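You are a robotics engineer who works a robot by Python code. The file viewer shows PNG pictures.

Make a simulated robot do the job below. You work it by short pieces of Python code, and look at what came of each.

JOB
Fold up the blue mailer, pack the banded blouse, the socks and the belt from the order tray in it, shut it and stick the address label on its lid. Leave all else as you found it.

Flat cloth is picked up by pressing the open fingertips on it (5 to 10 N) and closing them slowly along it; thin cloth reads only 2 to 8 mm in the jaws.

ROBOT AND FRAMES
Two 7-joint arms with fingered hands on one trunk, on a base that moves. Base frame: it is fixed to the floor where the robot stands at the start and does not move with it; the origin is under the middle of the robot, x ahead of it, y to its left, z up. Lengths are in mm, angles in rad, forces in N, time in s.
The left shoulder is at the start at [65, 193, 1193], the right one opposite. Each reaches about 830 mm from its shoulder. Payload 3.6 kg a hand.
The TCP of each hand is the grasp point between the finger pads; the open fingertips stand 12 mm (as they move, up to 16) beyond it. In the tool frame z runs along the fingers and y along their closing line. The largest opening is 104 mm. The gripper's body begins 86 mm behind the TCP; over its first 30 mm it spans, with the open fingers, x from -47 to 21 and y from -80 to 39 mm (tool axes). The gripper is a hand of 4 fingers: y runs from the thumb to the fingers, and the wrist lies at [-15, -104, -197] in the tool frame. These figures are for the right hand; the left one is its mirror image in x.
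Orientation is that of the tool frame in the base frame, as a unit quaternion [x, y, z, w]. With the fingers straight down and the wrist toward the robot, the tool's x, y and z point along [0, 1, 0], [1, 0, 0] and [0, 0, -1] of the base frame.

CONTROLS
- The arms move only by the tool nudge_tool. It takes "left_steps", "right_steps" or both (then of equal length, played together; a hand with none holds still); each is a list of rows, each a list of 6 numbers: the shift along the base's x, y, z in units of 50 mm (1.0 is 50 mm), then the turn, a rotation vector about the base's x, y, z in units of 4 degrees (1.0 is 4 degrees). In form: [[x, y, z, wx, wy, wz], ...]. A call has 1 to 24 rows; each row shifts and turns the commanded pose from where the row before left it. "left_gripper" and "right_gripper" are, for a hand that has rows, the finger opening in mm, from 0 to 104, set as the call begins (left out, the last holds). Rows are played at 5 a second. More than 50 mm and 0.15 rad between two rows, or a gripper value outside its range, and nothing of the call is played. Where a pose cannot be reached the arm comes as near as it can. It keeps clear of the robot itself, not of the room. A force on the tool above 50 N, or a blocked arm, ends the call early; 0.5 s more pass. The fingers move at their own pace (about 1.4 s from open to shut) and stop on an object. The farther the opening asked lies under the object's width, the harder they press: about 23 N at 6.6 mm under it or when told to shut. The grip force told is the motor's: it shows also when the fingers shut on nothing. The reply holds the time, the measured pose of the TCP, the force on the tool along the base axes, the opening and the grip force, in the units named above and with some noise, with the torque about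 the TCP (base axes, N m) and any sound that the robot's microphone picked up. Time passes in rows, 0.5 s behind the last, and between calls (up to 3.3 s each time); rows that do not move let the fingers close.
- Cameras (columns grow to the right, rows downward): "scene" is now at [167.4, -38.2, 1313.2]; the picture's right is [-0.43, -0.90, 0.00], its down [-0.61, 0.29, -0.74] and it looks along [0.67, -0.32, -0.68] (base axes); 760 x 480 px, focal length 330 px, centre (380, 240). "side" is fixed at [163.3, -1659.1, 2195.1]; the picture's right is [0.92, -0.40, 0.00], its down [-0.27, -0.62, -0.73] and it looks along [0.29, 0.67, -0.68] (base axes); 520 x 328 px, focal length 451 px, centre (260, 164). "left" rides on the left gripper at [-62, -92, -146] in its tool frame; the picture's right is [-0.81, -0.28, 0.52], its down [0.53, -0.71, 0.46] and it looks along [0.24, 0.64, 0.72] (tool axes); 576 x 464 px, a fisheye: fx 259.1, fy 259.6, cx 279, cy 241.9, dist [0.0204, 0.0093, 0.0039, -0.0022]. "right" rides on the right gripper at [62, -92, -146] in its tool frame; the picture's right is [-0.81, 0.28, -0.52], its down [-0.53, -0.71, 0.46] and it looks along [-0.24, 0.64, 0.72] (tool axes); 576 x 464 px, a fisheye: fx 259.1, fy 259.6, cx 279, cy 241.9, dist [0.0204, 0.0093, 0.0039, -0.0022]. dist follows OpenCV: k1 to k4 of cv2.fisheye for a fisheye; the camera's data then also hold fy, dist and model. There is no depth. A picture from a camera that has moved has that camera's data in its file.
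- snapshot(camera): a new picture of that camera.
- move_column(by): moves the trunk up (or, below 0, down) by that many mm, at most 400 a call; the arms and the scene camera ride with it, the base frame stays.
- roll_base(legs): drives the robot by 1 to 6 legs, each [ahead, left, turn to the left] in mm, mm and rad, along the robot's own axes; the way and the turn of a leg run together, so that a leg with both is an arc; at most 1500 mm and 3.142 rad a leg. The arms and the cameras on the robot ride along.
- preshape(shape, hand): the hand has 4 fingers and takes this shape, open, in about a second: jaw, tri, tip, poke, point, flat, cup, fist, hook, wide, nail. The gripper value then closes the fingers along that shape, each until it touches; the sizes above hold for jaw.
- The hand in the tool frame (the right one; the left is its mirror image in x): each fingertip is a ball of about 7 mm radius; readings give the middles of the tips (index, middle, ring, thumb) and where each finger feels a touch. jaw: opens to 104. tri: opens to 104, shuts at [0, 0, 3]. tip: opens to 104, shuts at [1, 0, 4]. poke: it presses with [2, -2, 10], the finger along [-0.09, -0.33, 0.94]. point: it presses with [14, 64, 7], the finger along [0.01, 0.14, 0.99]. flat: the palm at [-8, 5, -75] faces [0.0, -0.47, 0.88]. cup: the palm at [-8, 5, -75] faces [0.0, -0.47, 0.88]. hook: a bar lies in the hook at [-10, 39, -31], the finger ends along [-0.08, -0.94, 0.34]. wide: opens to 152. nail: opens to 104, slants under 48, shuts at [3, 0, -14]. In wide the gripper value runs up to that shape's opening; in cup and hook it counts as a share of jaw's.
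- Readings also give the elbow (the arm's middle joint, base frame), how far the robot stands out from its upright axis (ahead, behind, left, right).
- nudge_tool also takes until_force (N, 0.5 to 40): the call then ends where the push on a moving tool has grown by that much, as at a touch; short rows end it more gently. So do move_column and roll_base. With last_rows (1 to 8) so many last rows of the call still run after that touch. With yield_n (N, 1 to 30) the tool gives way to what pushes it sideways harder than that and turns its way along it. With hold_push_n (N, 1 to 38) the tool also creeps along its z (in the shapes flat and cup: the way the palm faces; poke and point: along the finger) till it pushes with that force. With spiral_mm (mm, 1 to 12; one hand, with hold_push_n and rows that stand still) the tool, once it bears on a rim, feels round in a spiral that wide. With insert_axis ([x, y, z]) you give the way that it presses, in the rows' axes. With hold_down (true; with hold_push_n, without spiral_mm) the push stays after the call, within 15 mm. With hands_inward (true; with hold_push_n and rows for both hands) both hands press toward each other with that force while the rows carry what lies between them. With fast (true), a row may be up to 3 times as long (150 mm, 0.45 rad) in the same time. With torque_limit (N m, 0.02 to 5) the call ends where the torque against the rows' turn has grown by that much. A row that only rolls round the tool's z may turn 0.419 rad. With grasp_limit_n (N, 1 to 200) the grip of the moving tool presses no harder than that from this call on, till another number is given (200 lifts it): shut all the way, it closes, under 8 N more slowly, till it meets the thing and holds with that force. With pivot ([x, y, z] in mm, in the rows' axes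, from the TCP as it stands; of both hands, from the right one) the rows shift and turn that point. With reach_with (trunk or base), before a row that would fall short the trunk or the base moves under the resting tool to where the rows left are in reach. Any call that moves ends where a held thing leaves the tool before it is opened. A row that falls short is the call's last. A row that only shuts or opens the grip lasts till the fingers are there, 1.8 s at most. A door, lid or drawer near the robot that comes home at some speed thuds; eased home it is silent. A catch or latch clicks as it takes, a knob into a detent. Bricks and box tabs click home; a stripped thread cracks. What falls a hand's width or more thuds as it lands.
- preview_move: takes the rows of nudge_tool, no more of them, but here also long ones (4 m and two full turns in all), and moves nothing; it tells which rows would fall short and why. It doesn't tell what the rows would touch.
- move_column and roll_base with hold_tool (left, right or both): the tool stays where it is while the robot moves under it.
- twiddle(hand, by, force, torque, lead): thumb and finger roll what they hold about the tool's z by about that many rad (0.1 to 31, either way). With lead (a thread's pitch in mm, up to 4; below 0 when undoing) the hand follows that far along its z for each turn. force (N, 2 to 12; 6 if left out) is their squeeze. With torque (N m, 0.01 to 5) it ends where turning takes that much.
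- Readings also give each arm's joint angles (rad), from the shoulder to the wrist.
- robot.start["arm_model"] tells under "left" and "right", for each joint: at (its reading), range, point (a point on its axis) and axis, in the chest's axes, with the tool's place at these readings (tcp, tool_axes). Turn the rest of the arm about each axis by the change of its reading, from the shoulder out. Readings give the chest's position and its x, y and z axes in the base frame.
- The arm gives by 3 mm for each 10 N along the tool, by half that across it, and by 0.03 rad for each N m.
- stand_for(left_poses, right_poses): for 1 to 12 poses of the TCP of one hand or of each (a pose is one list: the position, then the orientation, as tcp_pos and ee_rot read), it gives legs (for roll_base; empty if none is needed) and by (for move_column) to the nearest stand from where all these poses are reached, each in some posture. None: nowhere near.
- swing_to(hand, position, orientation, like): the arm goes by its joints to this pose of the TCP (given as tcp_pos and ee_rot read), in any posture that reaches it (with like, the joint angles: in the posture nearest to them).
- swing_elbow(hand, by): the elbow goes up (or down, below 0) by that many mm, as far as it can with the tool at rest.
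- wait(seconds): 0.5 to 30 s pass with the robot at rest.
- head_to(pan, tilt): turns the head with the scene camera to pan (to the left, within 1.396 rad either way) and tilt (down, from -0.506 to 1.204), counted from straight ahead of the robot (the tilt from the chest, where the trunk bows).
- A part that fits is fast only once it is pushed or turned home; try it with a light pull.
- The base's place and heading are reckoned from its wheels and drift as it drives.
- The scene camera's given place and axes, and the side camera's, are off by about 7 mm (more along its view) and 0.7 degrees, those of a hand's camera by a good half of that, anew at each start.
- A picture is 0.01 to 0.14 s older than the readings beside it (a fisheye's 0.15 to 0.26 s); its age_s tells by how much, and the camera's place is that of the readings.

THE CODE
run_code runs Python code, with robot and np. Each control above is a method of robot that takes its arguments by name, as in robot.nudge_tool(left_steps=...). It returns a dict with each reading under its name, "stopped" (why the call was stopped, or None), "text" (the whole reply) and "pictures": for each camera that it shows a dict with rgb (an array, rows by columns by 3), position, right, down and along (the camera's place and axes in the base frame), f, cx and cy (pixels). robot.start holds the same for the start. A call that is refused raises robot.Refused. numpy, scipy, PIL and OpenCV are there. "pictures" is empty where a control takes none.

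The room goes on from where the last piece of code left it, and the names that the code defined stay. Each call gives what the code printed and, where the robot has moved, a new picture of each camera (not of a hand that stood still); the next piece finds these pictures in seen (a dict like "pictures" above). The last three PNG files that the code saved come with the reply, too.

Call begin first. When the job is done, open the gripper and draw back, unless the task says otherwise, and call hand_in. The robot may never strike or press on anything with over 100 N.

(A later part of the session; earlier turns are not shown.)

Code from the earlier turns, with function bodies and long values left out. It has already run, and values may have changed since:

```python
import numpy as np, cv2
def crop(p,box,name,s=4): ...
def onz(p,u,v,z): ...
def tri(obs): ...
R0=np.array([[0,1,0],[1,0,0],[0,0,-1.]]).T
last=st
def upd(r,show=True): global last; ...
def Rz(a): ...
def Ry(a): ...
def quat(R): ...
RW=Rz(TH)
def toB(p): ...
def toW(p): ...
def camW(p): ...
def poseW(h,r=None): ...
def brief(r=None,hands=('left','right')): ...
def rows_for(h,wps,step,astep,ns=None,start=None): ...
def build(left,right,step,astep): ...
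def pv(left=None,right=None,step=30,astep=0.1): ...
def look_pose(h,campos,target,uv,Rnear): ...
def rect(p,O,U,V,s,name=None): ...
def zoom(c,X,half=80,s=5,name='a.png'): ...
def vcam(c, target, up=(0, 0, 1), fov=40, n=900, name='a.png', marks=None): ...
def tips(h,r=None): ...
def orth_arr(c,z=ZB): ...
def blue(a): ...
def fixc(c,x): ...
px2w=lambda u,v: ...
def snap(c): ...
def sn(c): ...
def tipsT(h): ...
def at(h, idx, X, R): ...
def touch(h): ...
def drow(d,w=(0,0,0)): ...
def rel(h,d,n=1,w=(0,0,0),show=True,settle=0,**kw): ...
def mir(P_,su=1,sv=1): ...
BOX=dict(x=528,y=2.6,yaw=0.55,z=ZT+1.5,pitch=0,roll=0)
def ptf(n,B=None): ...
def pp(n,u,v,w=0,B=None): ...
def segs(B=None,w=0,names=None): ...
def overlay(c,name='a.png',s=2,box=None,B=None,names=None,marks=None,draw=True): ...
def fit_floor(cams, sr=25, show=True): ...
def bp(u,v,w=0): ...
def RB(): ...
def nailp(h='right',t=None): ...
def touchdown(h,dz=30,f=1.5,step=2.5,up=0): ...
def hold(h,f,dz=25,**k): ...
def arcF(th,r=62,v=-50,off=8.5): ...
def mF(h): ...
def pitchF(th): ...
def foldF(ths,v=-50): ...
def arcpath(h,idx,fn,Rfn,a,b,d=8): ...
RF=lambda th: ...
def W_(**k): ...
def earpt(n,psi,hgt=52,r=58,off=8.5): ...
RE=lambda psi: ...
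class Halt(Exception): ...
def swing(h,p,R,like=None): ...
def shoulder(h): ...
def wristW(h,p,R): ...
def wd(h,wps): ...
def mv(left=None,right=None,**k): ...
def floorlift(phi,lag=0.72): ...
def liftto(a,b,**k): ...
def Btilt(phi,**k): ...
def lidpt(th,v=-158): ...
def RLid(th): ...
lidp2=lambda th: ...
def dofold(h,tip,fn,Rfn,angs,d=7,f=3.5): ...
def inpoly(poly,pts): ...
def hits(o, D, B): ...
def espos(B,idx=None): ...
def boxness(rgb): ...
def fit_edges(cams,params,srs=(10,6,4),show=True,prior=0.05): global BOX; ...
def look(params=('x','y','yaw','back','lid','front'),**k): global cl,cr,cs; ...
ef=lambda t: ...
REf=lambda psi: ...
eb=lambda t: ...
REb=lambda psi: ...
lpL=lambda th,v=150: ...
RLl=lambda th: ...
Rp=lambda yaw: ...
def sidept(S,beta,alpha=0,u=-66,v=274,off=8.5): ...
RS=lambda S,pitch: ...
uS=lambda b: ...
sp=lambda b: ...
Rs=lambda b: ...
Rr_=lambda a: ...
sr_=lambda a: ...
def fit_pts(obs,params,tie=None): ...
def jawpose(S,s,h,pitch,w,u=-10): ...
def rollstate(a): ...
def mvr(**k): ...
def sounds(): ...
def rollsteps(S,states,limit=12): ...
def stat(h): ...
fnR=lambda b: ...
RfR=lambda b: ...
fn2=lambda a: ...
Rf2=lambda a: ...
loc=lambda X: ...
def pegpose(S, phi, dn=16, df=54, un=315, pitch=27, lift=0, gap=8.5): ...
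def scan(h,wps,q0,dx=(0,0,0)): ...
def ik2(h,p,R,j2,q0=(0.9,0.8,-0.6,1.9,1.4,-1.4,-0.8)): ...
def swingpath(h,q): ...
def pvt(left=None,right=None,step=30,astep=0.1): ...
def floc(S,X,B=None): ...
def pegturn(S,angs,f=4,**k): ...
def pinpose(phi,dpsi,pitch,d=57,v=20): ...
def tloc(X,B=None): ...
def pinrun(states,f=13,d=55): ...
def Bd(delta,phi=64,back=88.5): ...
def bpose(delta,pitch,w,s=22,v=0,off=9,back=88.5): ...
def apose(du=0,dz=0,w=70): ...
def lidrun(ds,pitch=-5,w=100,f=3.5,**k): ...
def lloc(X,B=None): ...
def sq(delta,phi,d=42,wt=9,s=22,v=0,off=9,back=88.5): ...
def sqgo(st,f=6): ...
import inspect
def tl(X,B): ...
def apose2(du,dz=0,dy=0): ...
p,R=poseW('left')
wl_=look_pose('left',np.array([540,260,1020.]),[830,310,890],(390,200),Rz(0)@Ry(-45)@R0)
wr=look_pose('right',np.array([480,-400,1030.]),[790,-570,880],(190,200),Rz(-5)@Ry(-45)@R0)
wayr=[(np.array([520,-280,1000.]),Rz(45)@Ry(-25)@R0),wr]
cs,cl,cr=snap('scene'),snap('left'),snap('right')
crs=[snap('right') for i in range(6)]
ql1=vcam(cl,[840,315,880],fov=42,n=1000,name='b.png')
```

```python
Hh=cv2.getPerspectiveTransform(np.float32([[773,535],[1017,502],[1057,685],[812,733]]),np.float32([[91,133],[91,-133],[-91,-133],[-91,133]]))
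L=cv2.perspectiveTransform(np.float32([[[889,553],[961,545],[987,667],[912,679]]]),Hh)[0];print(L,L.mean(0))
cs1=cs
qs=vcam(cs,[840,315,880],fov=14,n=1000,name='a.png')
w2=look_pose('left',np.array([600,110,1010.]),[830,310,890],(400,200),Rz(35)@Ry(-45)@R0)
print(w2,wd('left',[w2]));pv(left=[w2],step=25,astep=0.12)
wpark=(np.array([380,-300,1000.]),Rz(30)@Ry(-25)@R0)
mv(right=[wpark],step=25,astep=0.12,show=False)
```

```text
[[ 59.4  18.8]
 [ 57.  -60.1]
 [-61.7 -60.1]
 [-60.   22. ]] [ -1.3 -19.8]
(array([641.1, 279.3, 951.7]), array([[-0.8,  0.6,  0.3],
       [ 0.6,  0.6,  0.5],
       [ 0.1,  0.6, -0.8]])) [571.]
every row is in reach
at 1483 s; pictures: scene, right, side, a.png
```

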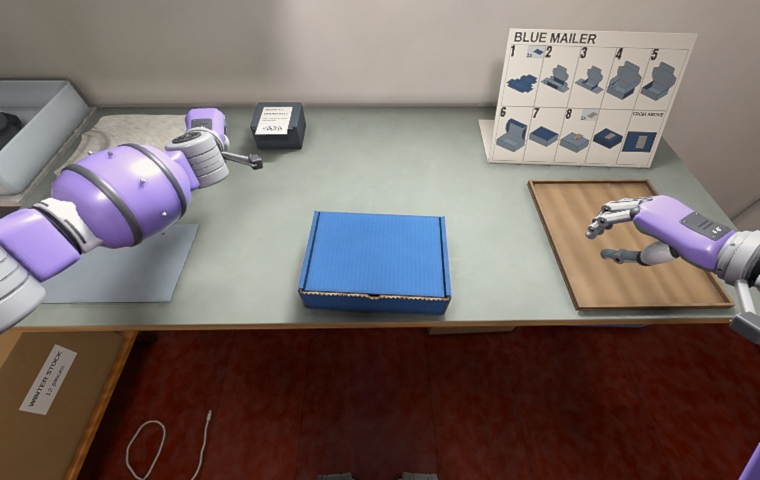

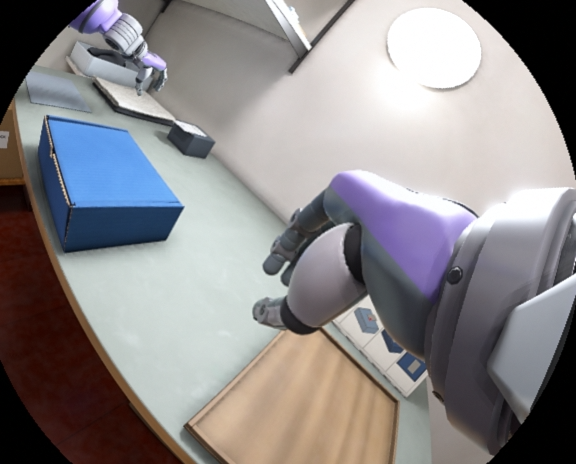

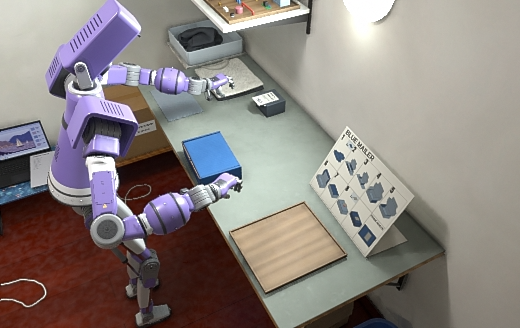

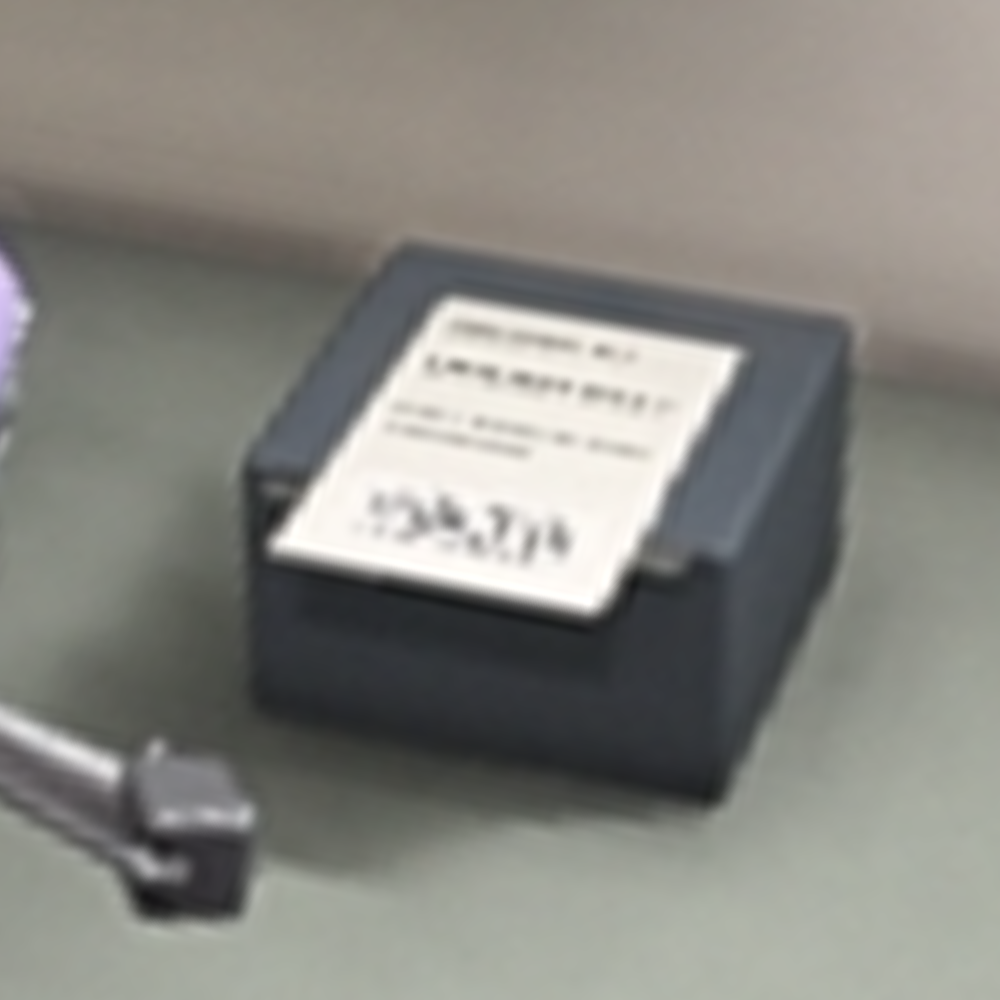

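```python
mv(left=[w2],step=25,astep=0.12,settle=3,show=False)
def snapavg(n,k=5):
    cc=[snap(n) for i in range(k)];c=cc[-1];c['rgb']=np.mean([x['rgb'] for x in cc],0).astype(np.uint8);return c
cl=snapavg('left');ql2=vcam(cl,[840,315,880],fov=42,n=1000,name='b.png')
print(last['base'] if 'base' in last else [k for k in last if k not in('text','pictures')])
print(last['text'][:3000])
```

```text
['stopped', 'clock', 'left_tcp_pos', 'left_ee_rot', 'left_wrist_force', 'left_mean force', 'left_torque', 'left_grip_width', 'left_grip_force', 'left_shape', 'left_fingertips', 'left_joint angles', 'left_elbow', 'right_tcp_pos', 'right_ee_rot', 'right_wrist_force', 'right_mean force', 'right_torque', 'right_grip_width', 'right_grip_force', 'right_shape', 'right_fingertips', 'right_joint angles', 'right_elbow', "left joints allow a turn about the tool's z of", 'trunk travel left (down, up)', 'robot x, y, heading', 'stands out', 'chest position', 'chest axes', 'head pan, tilt']
clock: 1484.4
left_tcp_pos: [730.8, 27.4, 951.9]
left_ee_rot: [0.293, 0.905, 0.306, 0.025]
left_wrist_force: [-0.7, 0.0, 0.3]
left_mean force: [0.38, 0.06, -0.38]
left_torque: [0.01, 0.0, 0.02]
left_grip_width: 43.0
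left_grip_force: 0.1
left_shape: tri
left_fingertips: [[-9.2, 28.3, 4.2], [9.0, 28.8, 4.0], [25.0, -7.2, -55.1], [-0.7, -29.6, 3.5]]
left_joint angles: [1.133, 0.162, -1.127, 0.846, -0.361, -1.506, 1.609]
left_elbow: [369.1, -16.9, 1124.8]
right_tcp_pos: [511.8, -569.0, 1001.6]
right_ee_rot: [0.459, 0.861, 0.191, 0.105]
right_wrist_force: [0.7, 0.2, 0.7]
right_mean force: [0.07, -0.08, -0.08]
right_torque: [0.0, 0.02, -0.01]
right_grip_width: 18.5
right_grip_force: 0.1
right_shape: jaw
right_fingertips: [[5.5, 17.4, 4.0], [-11.5, 16.6, 4.0], [-26.7, 17.9, 1.0], [-0.2, -18.0, 2.0]]
right_joint angles: [-0.403, 0.929, 0.471, 2.026, 1.613, -0.658, -0.702]
right_elbow: [81.9, -708.4, 1141.1]
left joints allow a turn about the tool's z of: [2.443, -0.175]
trunk travel left (down, up): [-521.0, 15.0]
robot x, y, heading: [110.4, -251.8, 0.075]
stands out: [680.0, 260.0, 295.0, 545.0]
chest position: [106.1, -256.0, 1303.0]
chest axes: [[0.9796, 0.0741, -0.1869], [-0.0754, 0.9972, 0.0002], [0.1864, 0.0139, 0.9824]]
head pan, tilt: [0.002, 0.949]
at 1484 s; pictures: scene, left, side, b.png
```

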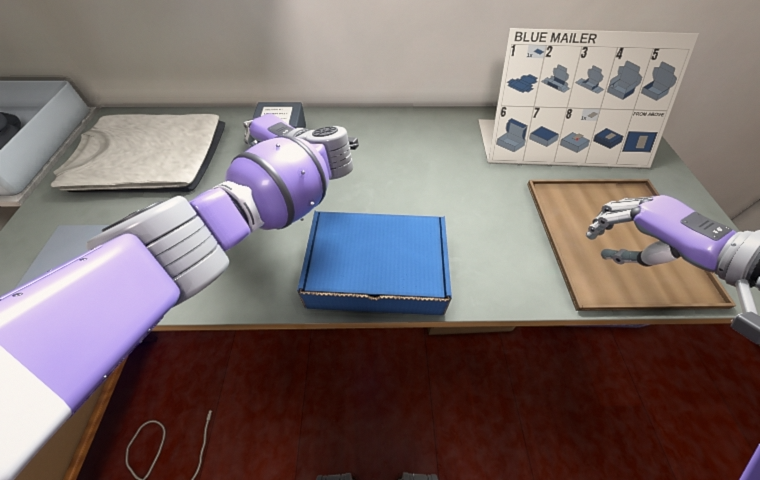

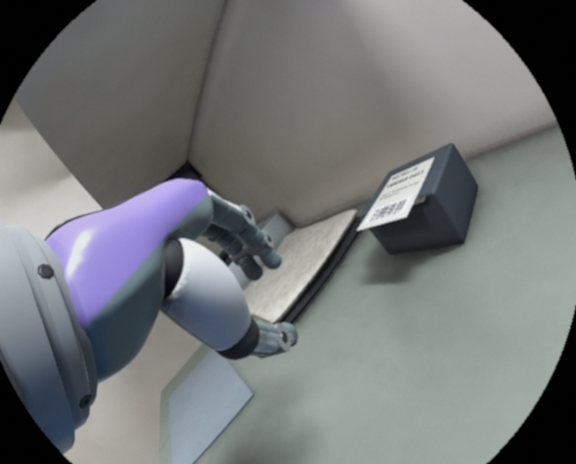

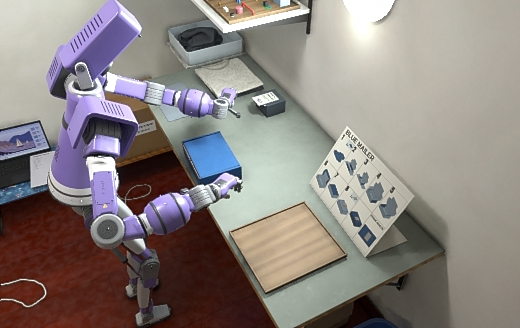

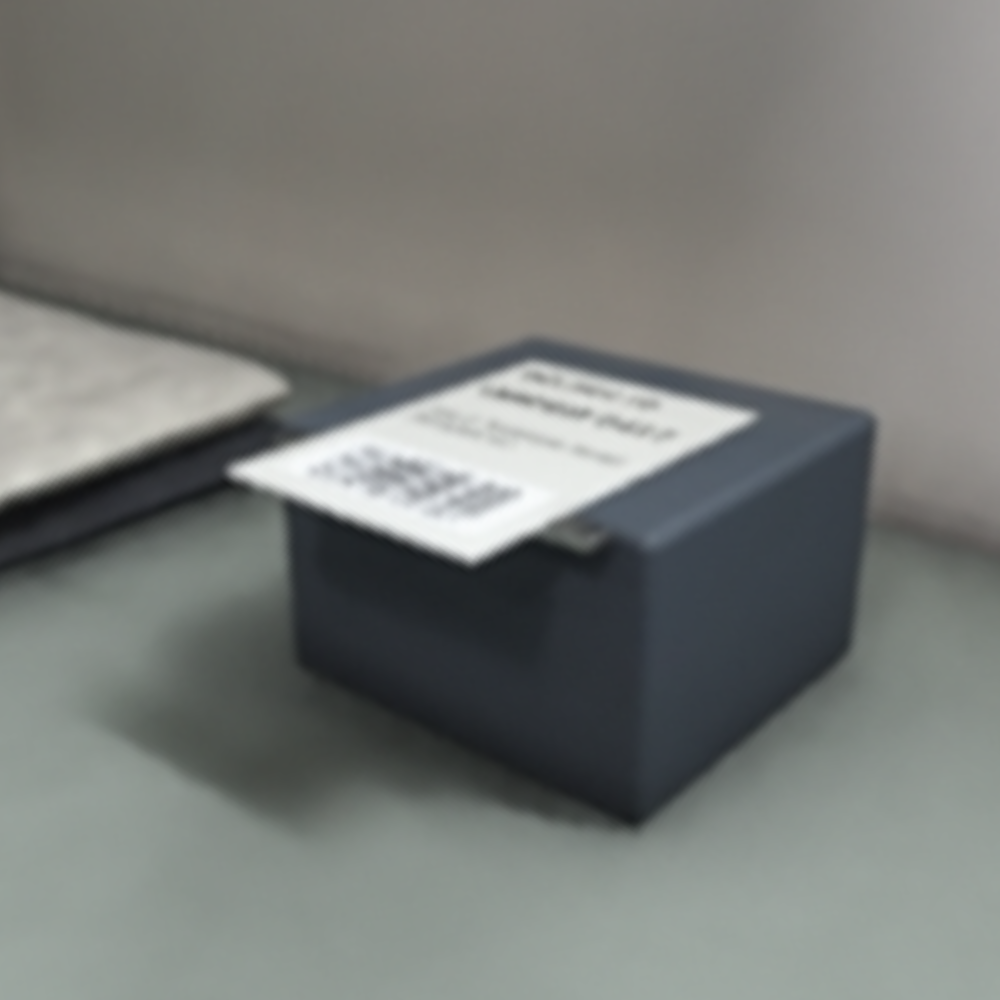

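```python
pts={'FL':((287,540),(226,472),(268,549)),'FR':((651,567),(472,563),(597,613)),'BL':((411,360),(529,361),(446,296)),'BR':((680,374),(761,412),(748,351)),
'dispFRtop':((750,513),(648,548),(728,563)),'dispFRbot':((730,768),(639,826),(718,803)),'dispFLbot':((274,724),(298,667),(254,708)),'bar':((712,522),(598,546),(680,568))}
LP={}
for k,(a,b_,c) in pts.items():
    LP[k]=tri([(ql1,*a),(ql2,*b_)]);print(k,LP[k],tri([(ql1,*a),(ql2,*b_),(qs,*c)]))
```

```text
FL (array([782. , 350.5, 895. ]), [0.7, 0.7]) (array([781.6, 349.8, 895.4]), [0.9, 0.6, 0.6])
FR (array([783.2, 273.1, 895.2]), [0.5, 0.5]) (array([783.2, 272.6, 895.4]), [0.8, 0.6, 0.8])
BL (array([894.8, 351.4, 896.9]), [0.4, 0.4]) (array([894.7, 350.5, 897.3]), [1.1, 0.6, 1.5])
BR (array([896.3, 274. , 897.5]), [0.8, 0.8]) (array([896.2, 273.3, 897.6]), [1.0, 1.0, 1.3])
dispFRtop (array([816.5, 253.3, 893.2]), [0.3, 0.3]) (array([815.9, 252.7, 893.2]), [0.6, 0.7, 1.1])
dispFRbot (array([817.2, 252.6, 822.5]), [0.2, 0.2]) (array([817.3, 252.6, 822.6]), [0.5, 0.1, 0.4])
dispFLbot (array([816.7, 371.4, 820.2]), [0.3, 0.3]) (array([816.2, 370.6, 821. ]), [0.6, 0.6, 0.9])
bar (array([810. , 261.6, 893.4]), [0.3, 0.3]) (array([809.7, 261.4, 893.4]), [0.3, 0.5, 0.4])
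at 1484 s; pictures: none, as the robot has not moved
```

```python
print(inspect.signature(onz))
cs=snap('scene')
for n,uv in dict(cable_tip=(208,412),cable2=(205,455),cable3=(165,430),footL=(335,472),footR=(420,472)).items(): print(n,onz(cs,*uv,0))
print('stack',onz(cs,430,333,0),'bench',onz(cs,140,335,300))
RL=Rz(0.7)@Ry(-64)@R0
G=np.array([796.5,312,895.3])
wgl=(G-RL@np.array([0,0,3.5]),RL)
print(wd('left',[wgl]),shoulder('left'))
from scipy.spatial.transform import Rotation as Rot
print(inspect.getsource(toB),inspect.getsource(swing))
r=robot.stand_for(left_poses=[list(toB(wgl[0]))+list(Rot.from_matrix(RW@RL).as_quat())]);print(r['text'])
```

```text
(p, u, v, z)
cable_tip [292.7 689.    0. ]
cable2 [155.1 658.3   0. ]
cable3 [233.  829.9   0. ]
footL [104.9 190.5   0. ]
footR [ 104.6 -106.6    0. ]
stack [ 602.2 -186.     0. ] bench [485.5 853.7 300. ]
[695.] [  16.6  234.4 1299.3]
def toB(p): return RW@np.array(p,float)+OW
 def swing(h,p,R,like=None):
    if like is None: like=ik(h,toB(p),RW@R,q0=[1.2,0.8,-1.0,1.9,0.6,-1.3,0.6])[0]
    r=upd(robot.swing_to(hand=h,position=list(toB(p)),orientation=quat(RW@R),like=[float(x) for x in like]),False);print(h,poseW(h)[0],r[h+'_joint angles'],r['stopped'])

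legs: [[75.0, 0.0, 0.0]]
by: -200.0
at 1484 s; pictures: scene, side
```

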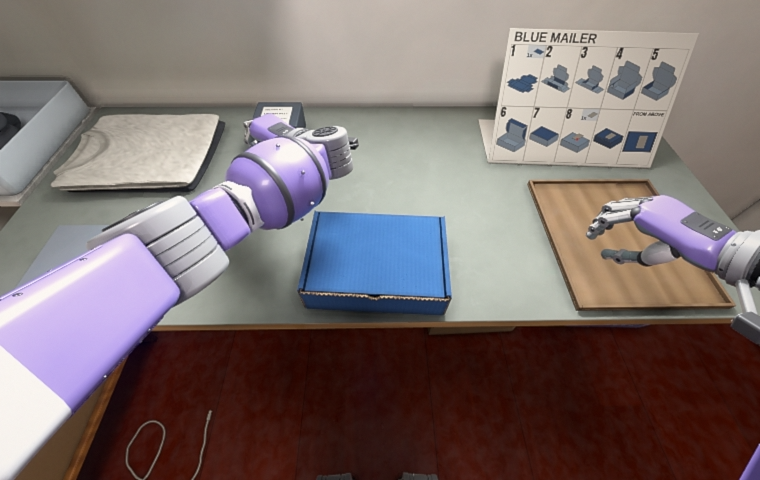

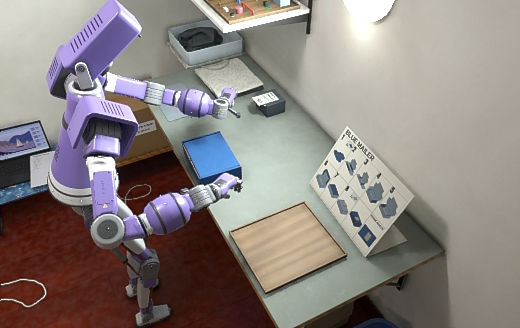

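```python
mv(left=[(np.array([640,312,980.]),RL)],step=25,astep=0.12,show=False,lg=32)
r=upd(robot.move_column(by=-110,hold_tool='both'),False);print(r['stopped'],shoulder('left'),poseW('left')[0],poseW('right')[0])
r=upd(robot.roll_base(legs=[[105,25,0]],hold_tool='left'),False);print(r['stopped'],shoulder('left'),poseW('left')[0],poseW('right')[0],r['left_joint angles'],r['left_elbow'])
print(wd('left',[wgl]))
wpre=(wgl[0]+[-55,0,0],RL)
pv(left=[(wpre[0]+[-20,0,25],RL),wpre,wgl],step=20)
```

```text
None [  67.2  236.4 1178. ] [643.  310.  980.5] [ 380.2 -297.9 1003.1]
None [ 171.2  259.7 1178.9] [639.4 309.  980.3] [ 485.1 -273.3 1001.2] [1.126, 1.199, -1.312, 2.19, -0.995, -1.15, 1.997] [331.7, 258.2, 1069.0]
[497.]
every row is in reach
at 1492 s; pictures: scene, right, left, side
```

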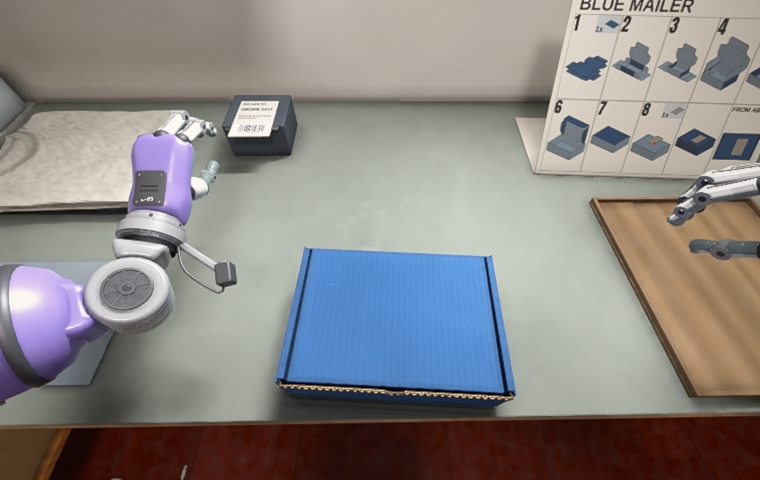

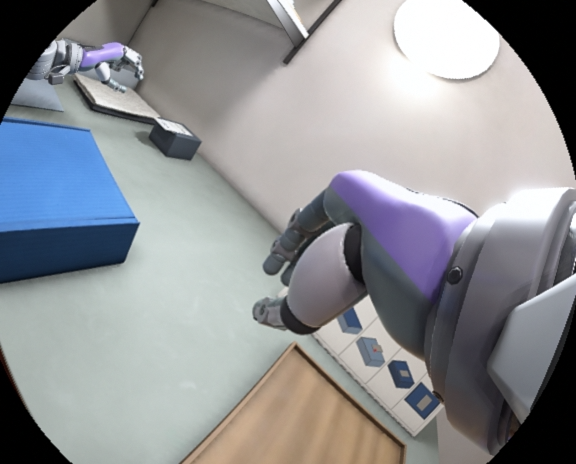

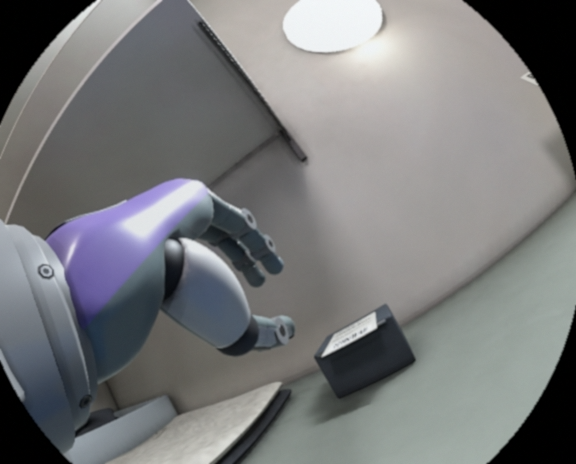

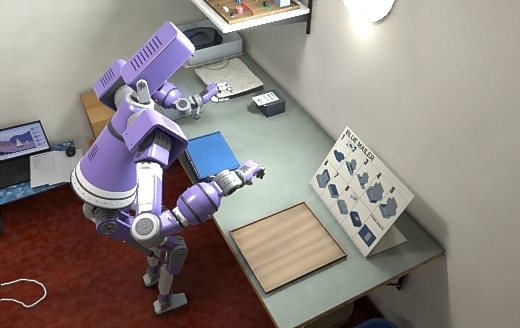

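```python
mv(left=[(wpre[0]+[-20,0,25],RL)],step=20,until_force=3,show=False);print(last['stopped'],last['left_elbow'])
mv(left=[wpre],step=10,until_force=2,settle=3,show=False);print(last['stopped'],last['left_elbow'],last['left_joint angles'],mF('left'))
cl=snapavg('left');cs=snapavg('scene')
M=np.array([LP[k][0] for k in('FL','FR','BL','BR','dispFRtop','dispFRbot','dispFLbot')]+list(tips('left')))
ql=vcam(cl,[790,312,890],fov=50,n=1000,name='a.png',marks=M)
qs=vcam(cs,[790,312,890],fov=22,n=1000,name='b.png',marks=M)
```

```text
None [376.2, 226.3, 1029.5]
None [389.4, 213.3, 1018.0] [1.183, 0.904, -1.326, 1.635, -1.138, -0.967, 2.232] [ 0.4 -0.1 -0.2]
at 1499 s; pictures: scene, left, side, a.png, b.png
```

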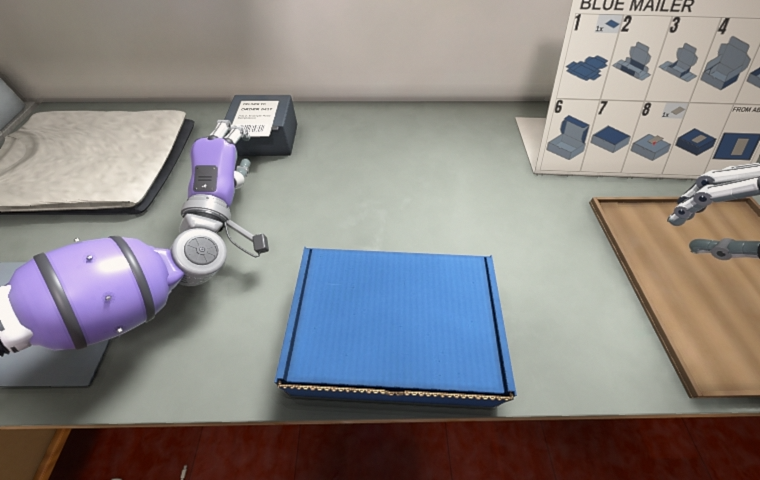

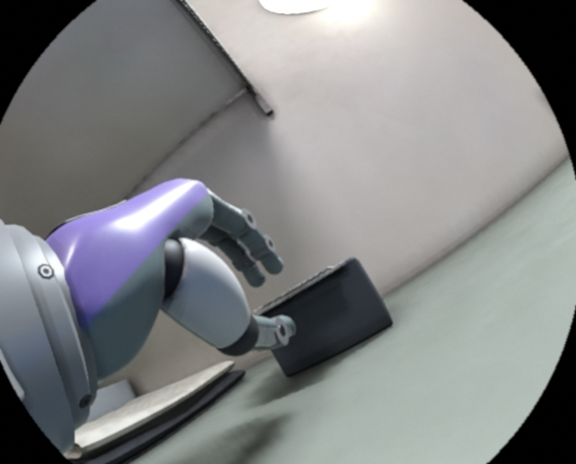

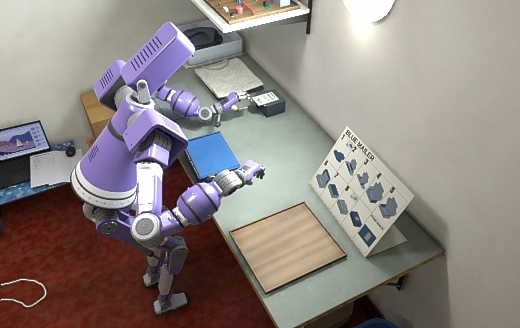

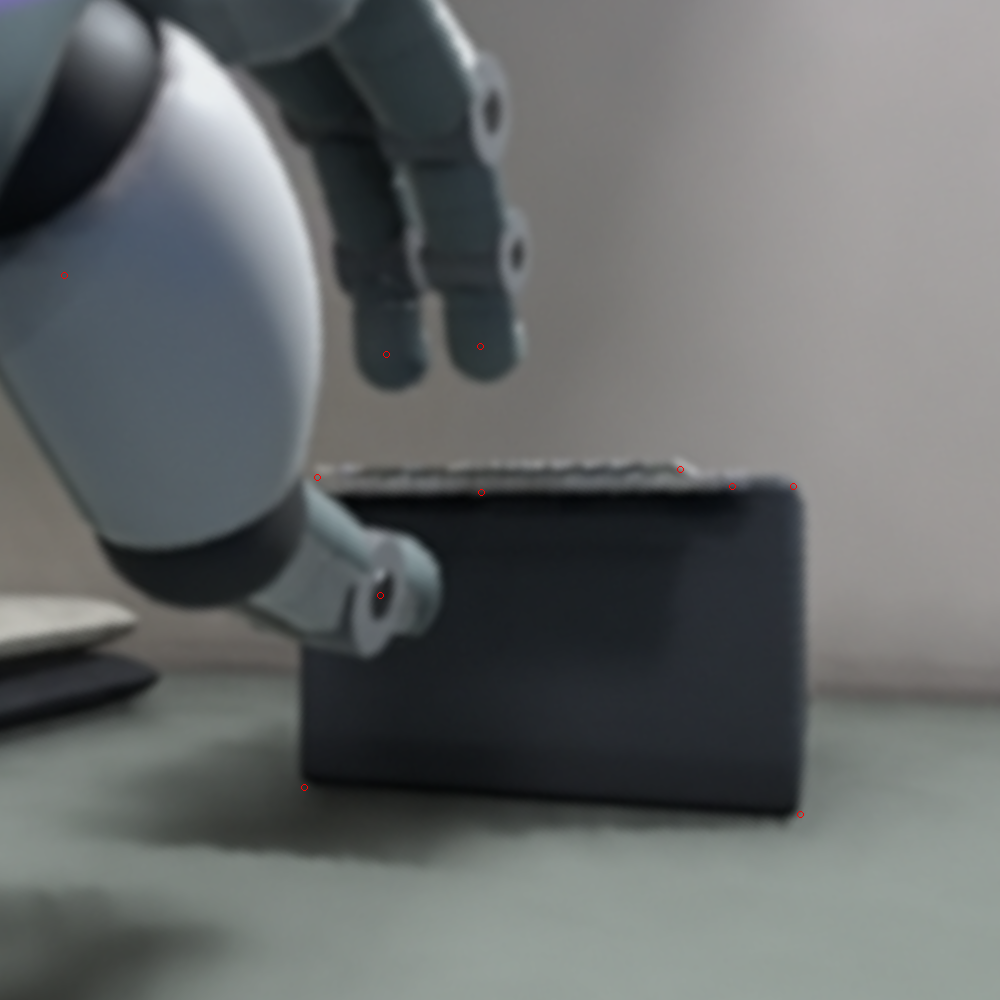

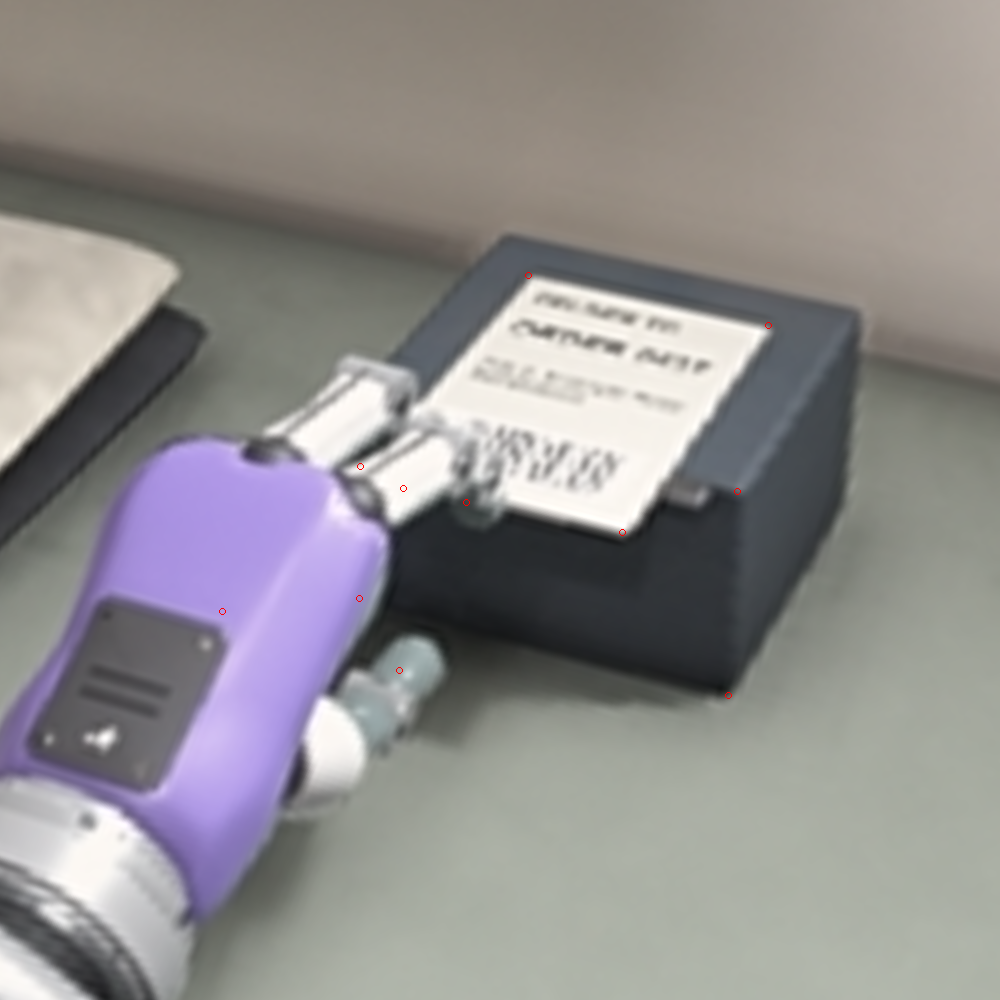

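```python
G=np.array([799,311.5,895.8]);wgl=(G-RL@np.array([0,0,3.5]),RL)
mv(left=[wgl],step=6,until_force=1.5,settle=2,show=False,lg=24);print(last['stopped'],touch('left'),tips('left'))
rel('left',[0,0,0],3,left_gripper=8,show=False);print(touch('left'),tips('left'),mF('left'))
cl=snap('left');vcam(cl,[790,312,890],fov=40,n=800,name='c.png')
rel('left',[0,0,0],6,left_gripper=0,grasp_limit_n=8)
print(tips('left'))
cl=snapavg('left');cs=snapavg('scene')
ql=vcam(cl,[790,312,890],fov=50,n=1000,name='a.png')
qs=vcam(cs,[790,312,890],fov=22,n=1000,name='b.png',marks=M[:7])
```

```text
None None [[808.8 300.2 913.3]
 [808.  317.7 913.3]
 [743.4 333.5 915.7]
 [790.8 309.5 879.1]]
None [[805.7 300.8 905.6]
 [804.7 318.6 906.5]
 [743.4 333.7 915.7]
 [794.  309.7 886.5]] [-0.1  0.3 -0.1]
t=1505.1 stop=None
 l pW=[796.6 309.4 898.1] F=[-0.2  0.   1.5] T=[0.03, -0.17, 0.0] w=0.7 gf=8.1
  * left_mean force: [0.55, -0.02, 1.09]
  * left_touch: [[-7.9, 1.7, 6.2], [6.3, 4.3, 8.9], -, [-0.1, -4.9, -9.5]]
  * right_mean force: [0.19, 0.0, -0.09]
[[801.9 301.5 902.3]
 [803.  318.  902.6]
 [734.7 333.5 921.8]
 [797.1 309.3 891.1]]
at 1505 s; pictures: scene, left, side, c.png, a.png, b.png
```

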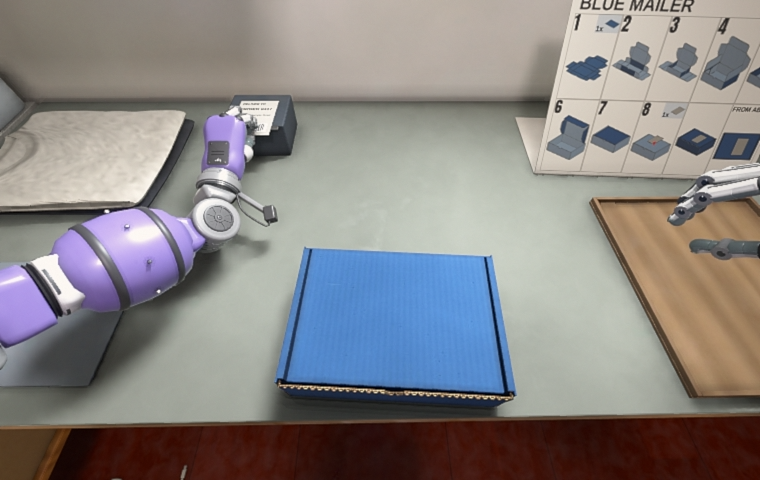

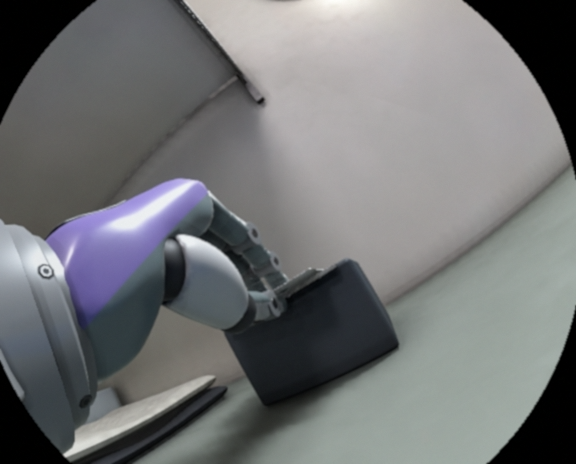

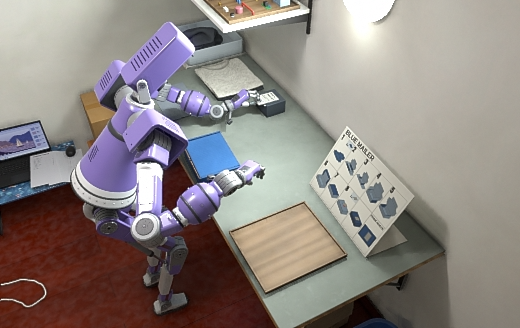

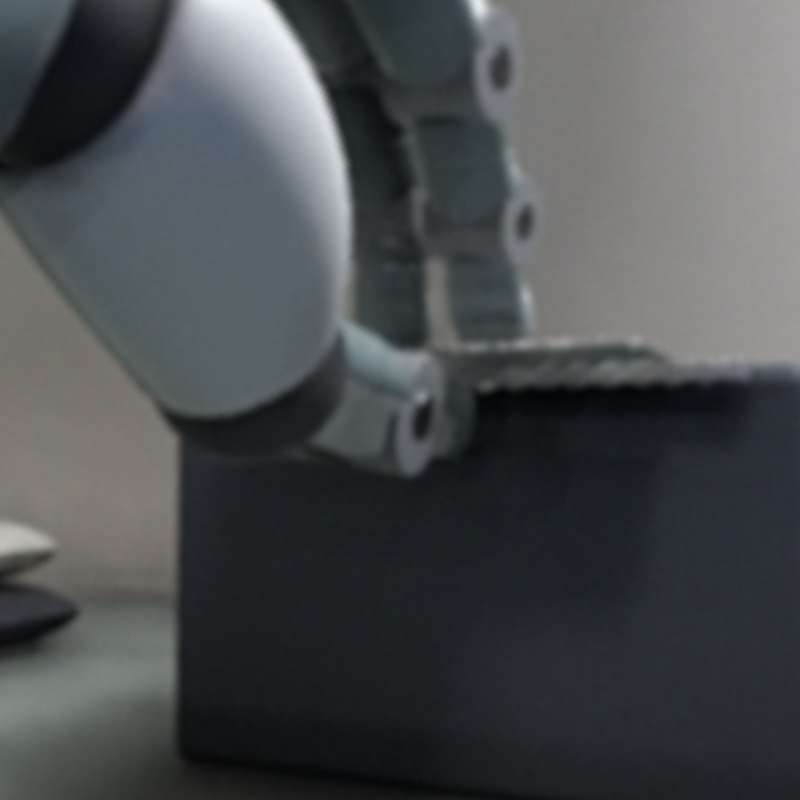

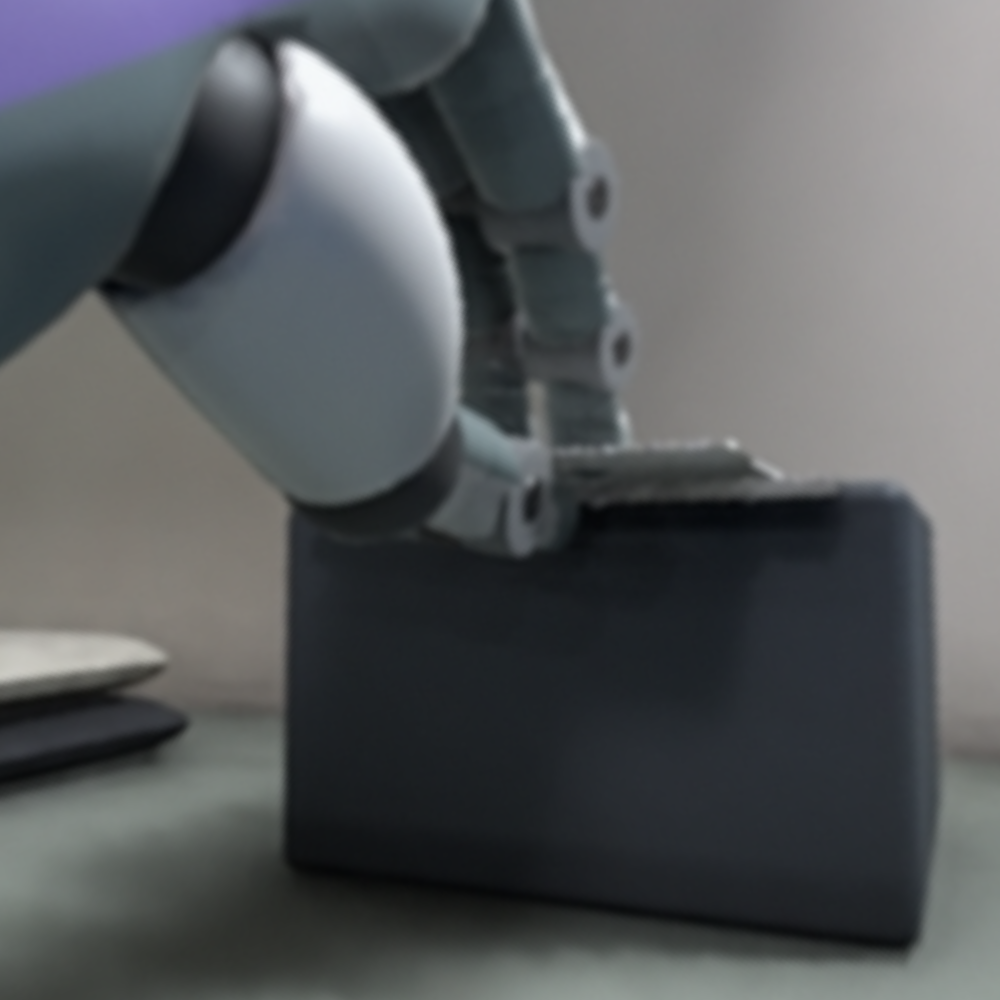

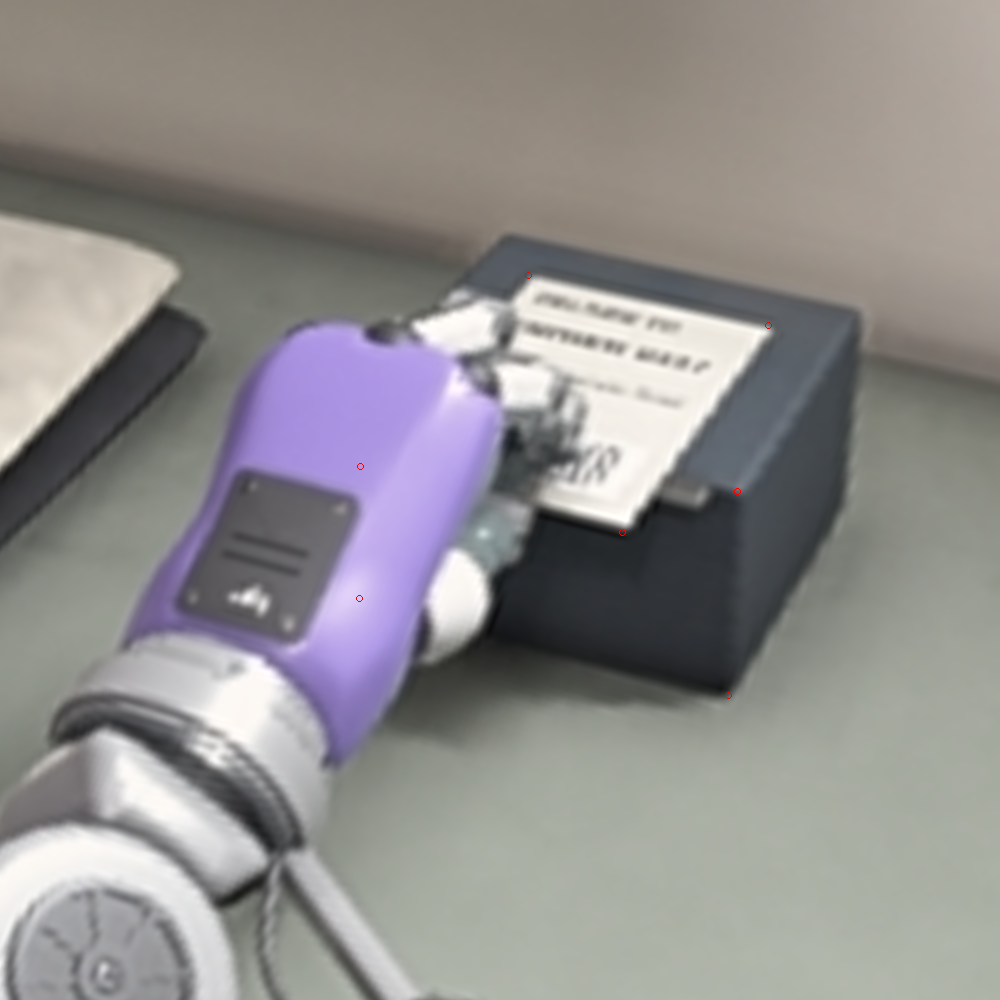

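```python
p0,R0_=poseW('left')
for i in range(4):
    rel('left',[0,0,4],2,settle=2,show=False,until_force=3)
    print(poseW('left')[0],last['stopped'],mF('left'),last['left_torque'],last['left_grip_width'],touch('left'),sounds())
    if last['stopped']: break
cl=snapavg('left',2);cs=snapavg('scene',2)
ql=vcam(cl,[800,312,890],fov=50,n=1000,name='a.png')
qs=vcam(cs,[790,312,890],fov=22,n=1000,name='b.png',marks=M[:7])
```

```text
[796.  308.9 901.3] None [0.6 0.2 0.9] [0.01, -0.07, -0.04] 0.8 [[-7.9, 1.0, 5.4], [8.3, 3.0, 7.5], None, [0.2, -3.4, -5.7]] []
[795.9 310.8 906.5] None [-0.  -0.3  0.4] [0.02, -0.06, 0.05] 0.0 [[-8.4, 1.7, 5.1], [9.0, 1.9, 4.7], None, [0.1, -1.7, -4.4]] []
[796.4 310.1 909.8] None [0.5 0.  0.1] [-0.01, 0.02, -0.01] 0.0 [[-9.2, 2.6, 4.9], [8.6, 1.5, 4.5], None, [0.0, -0.2, 1.0]] []
[796.9 309.6 915.1] None [-0.1  0.3  0.3] [-0.03, -0.02, 0.02] 0.0 [[-8.9, 2.0, 5.2], [9.9, 2.1, 5.3], None, [0.0, -0.4, 0.0]] []
at 1509 s; pictures: scene, left, side, a.png, b.png
```

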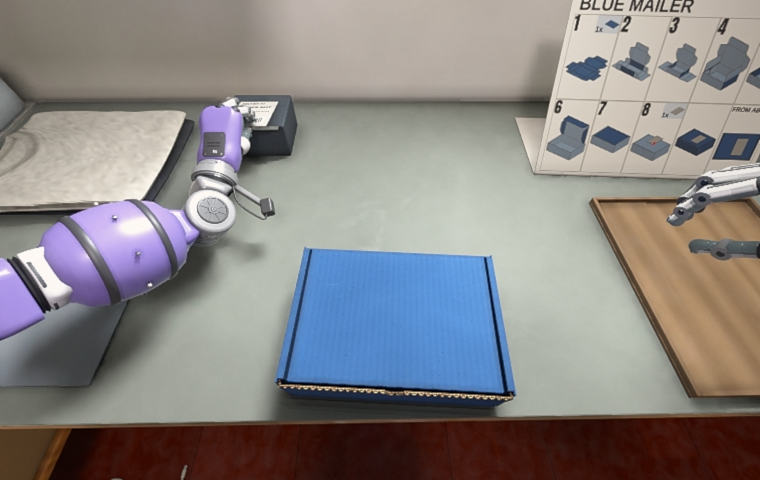

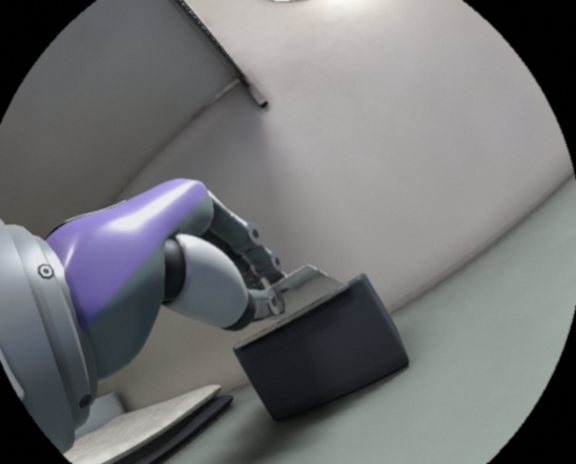

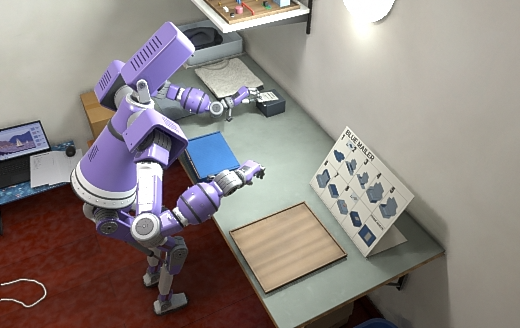

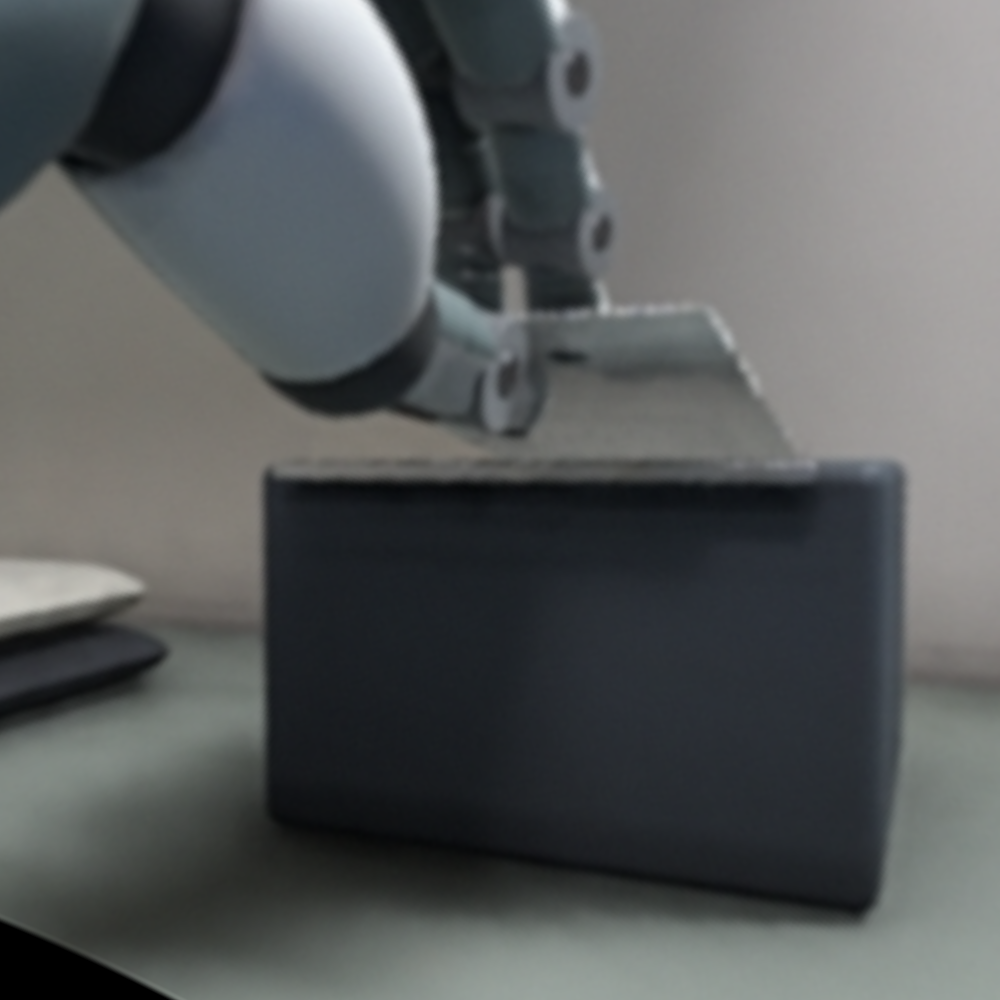

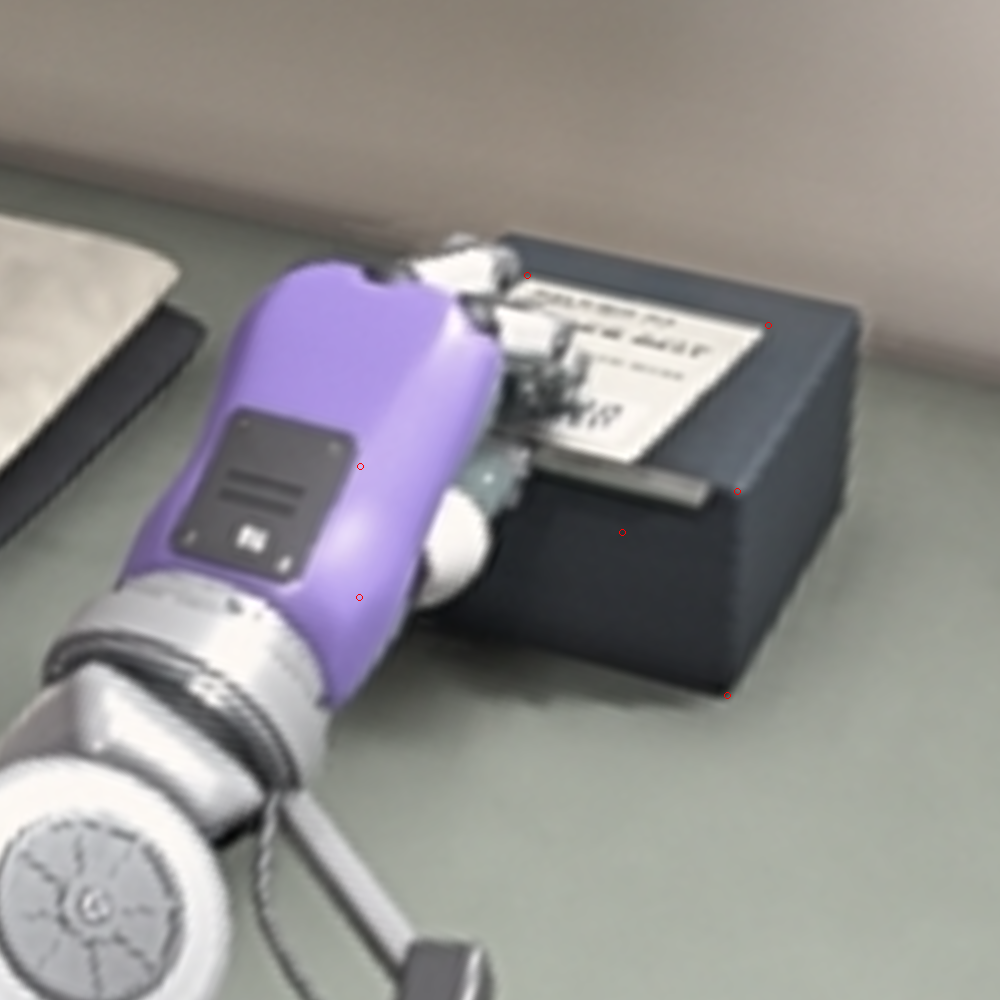

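```python
rel('left',[0,0,24],6,settle=2,show=False,until_force=3);print(last['stopped'],mF('left'))
rel('left',[0,0,30],5,settle=2,show=False,until_force=3);print(last['stopped'],mF('left'))
rel('left',[-90,-10,15],8,settle=3,show=False,until_force=3);print(last['stopped'],mF('left'),touch('left'),poseW('left')[0])
cl=snapavg('left',3);cs=snapavg('scene',3);cr=snapavg('right',3)
p,R=poseW('left');c0=p+[45,0,-12]
ql=vcam(cl,c0,fov=45,n=1000,name='a.png')
qs=vcam(cs,c0,fov=22,n=1000,name='b.png')
qr=vcam(cr,c0,fov=22,n=1000,name='c.png')
```

```text
None [-0.5  0.   0.5]
None [-0.2  0.3  0.1]
None [-0.2  0.3  0. ] [[-8.3, 1.0, 4.1], [7.5, 0.4, 3.4], None, [-0.3, 1.1, 3.4]] [706.  300.6 984. ]
at 1517 s; pictures: scene, left, side, a.png, b.png, c.png
```

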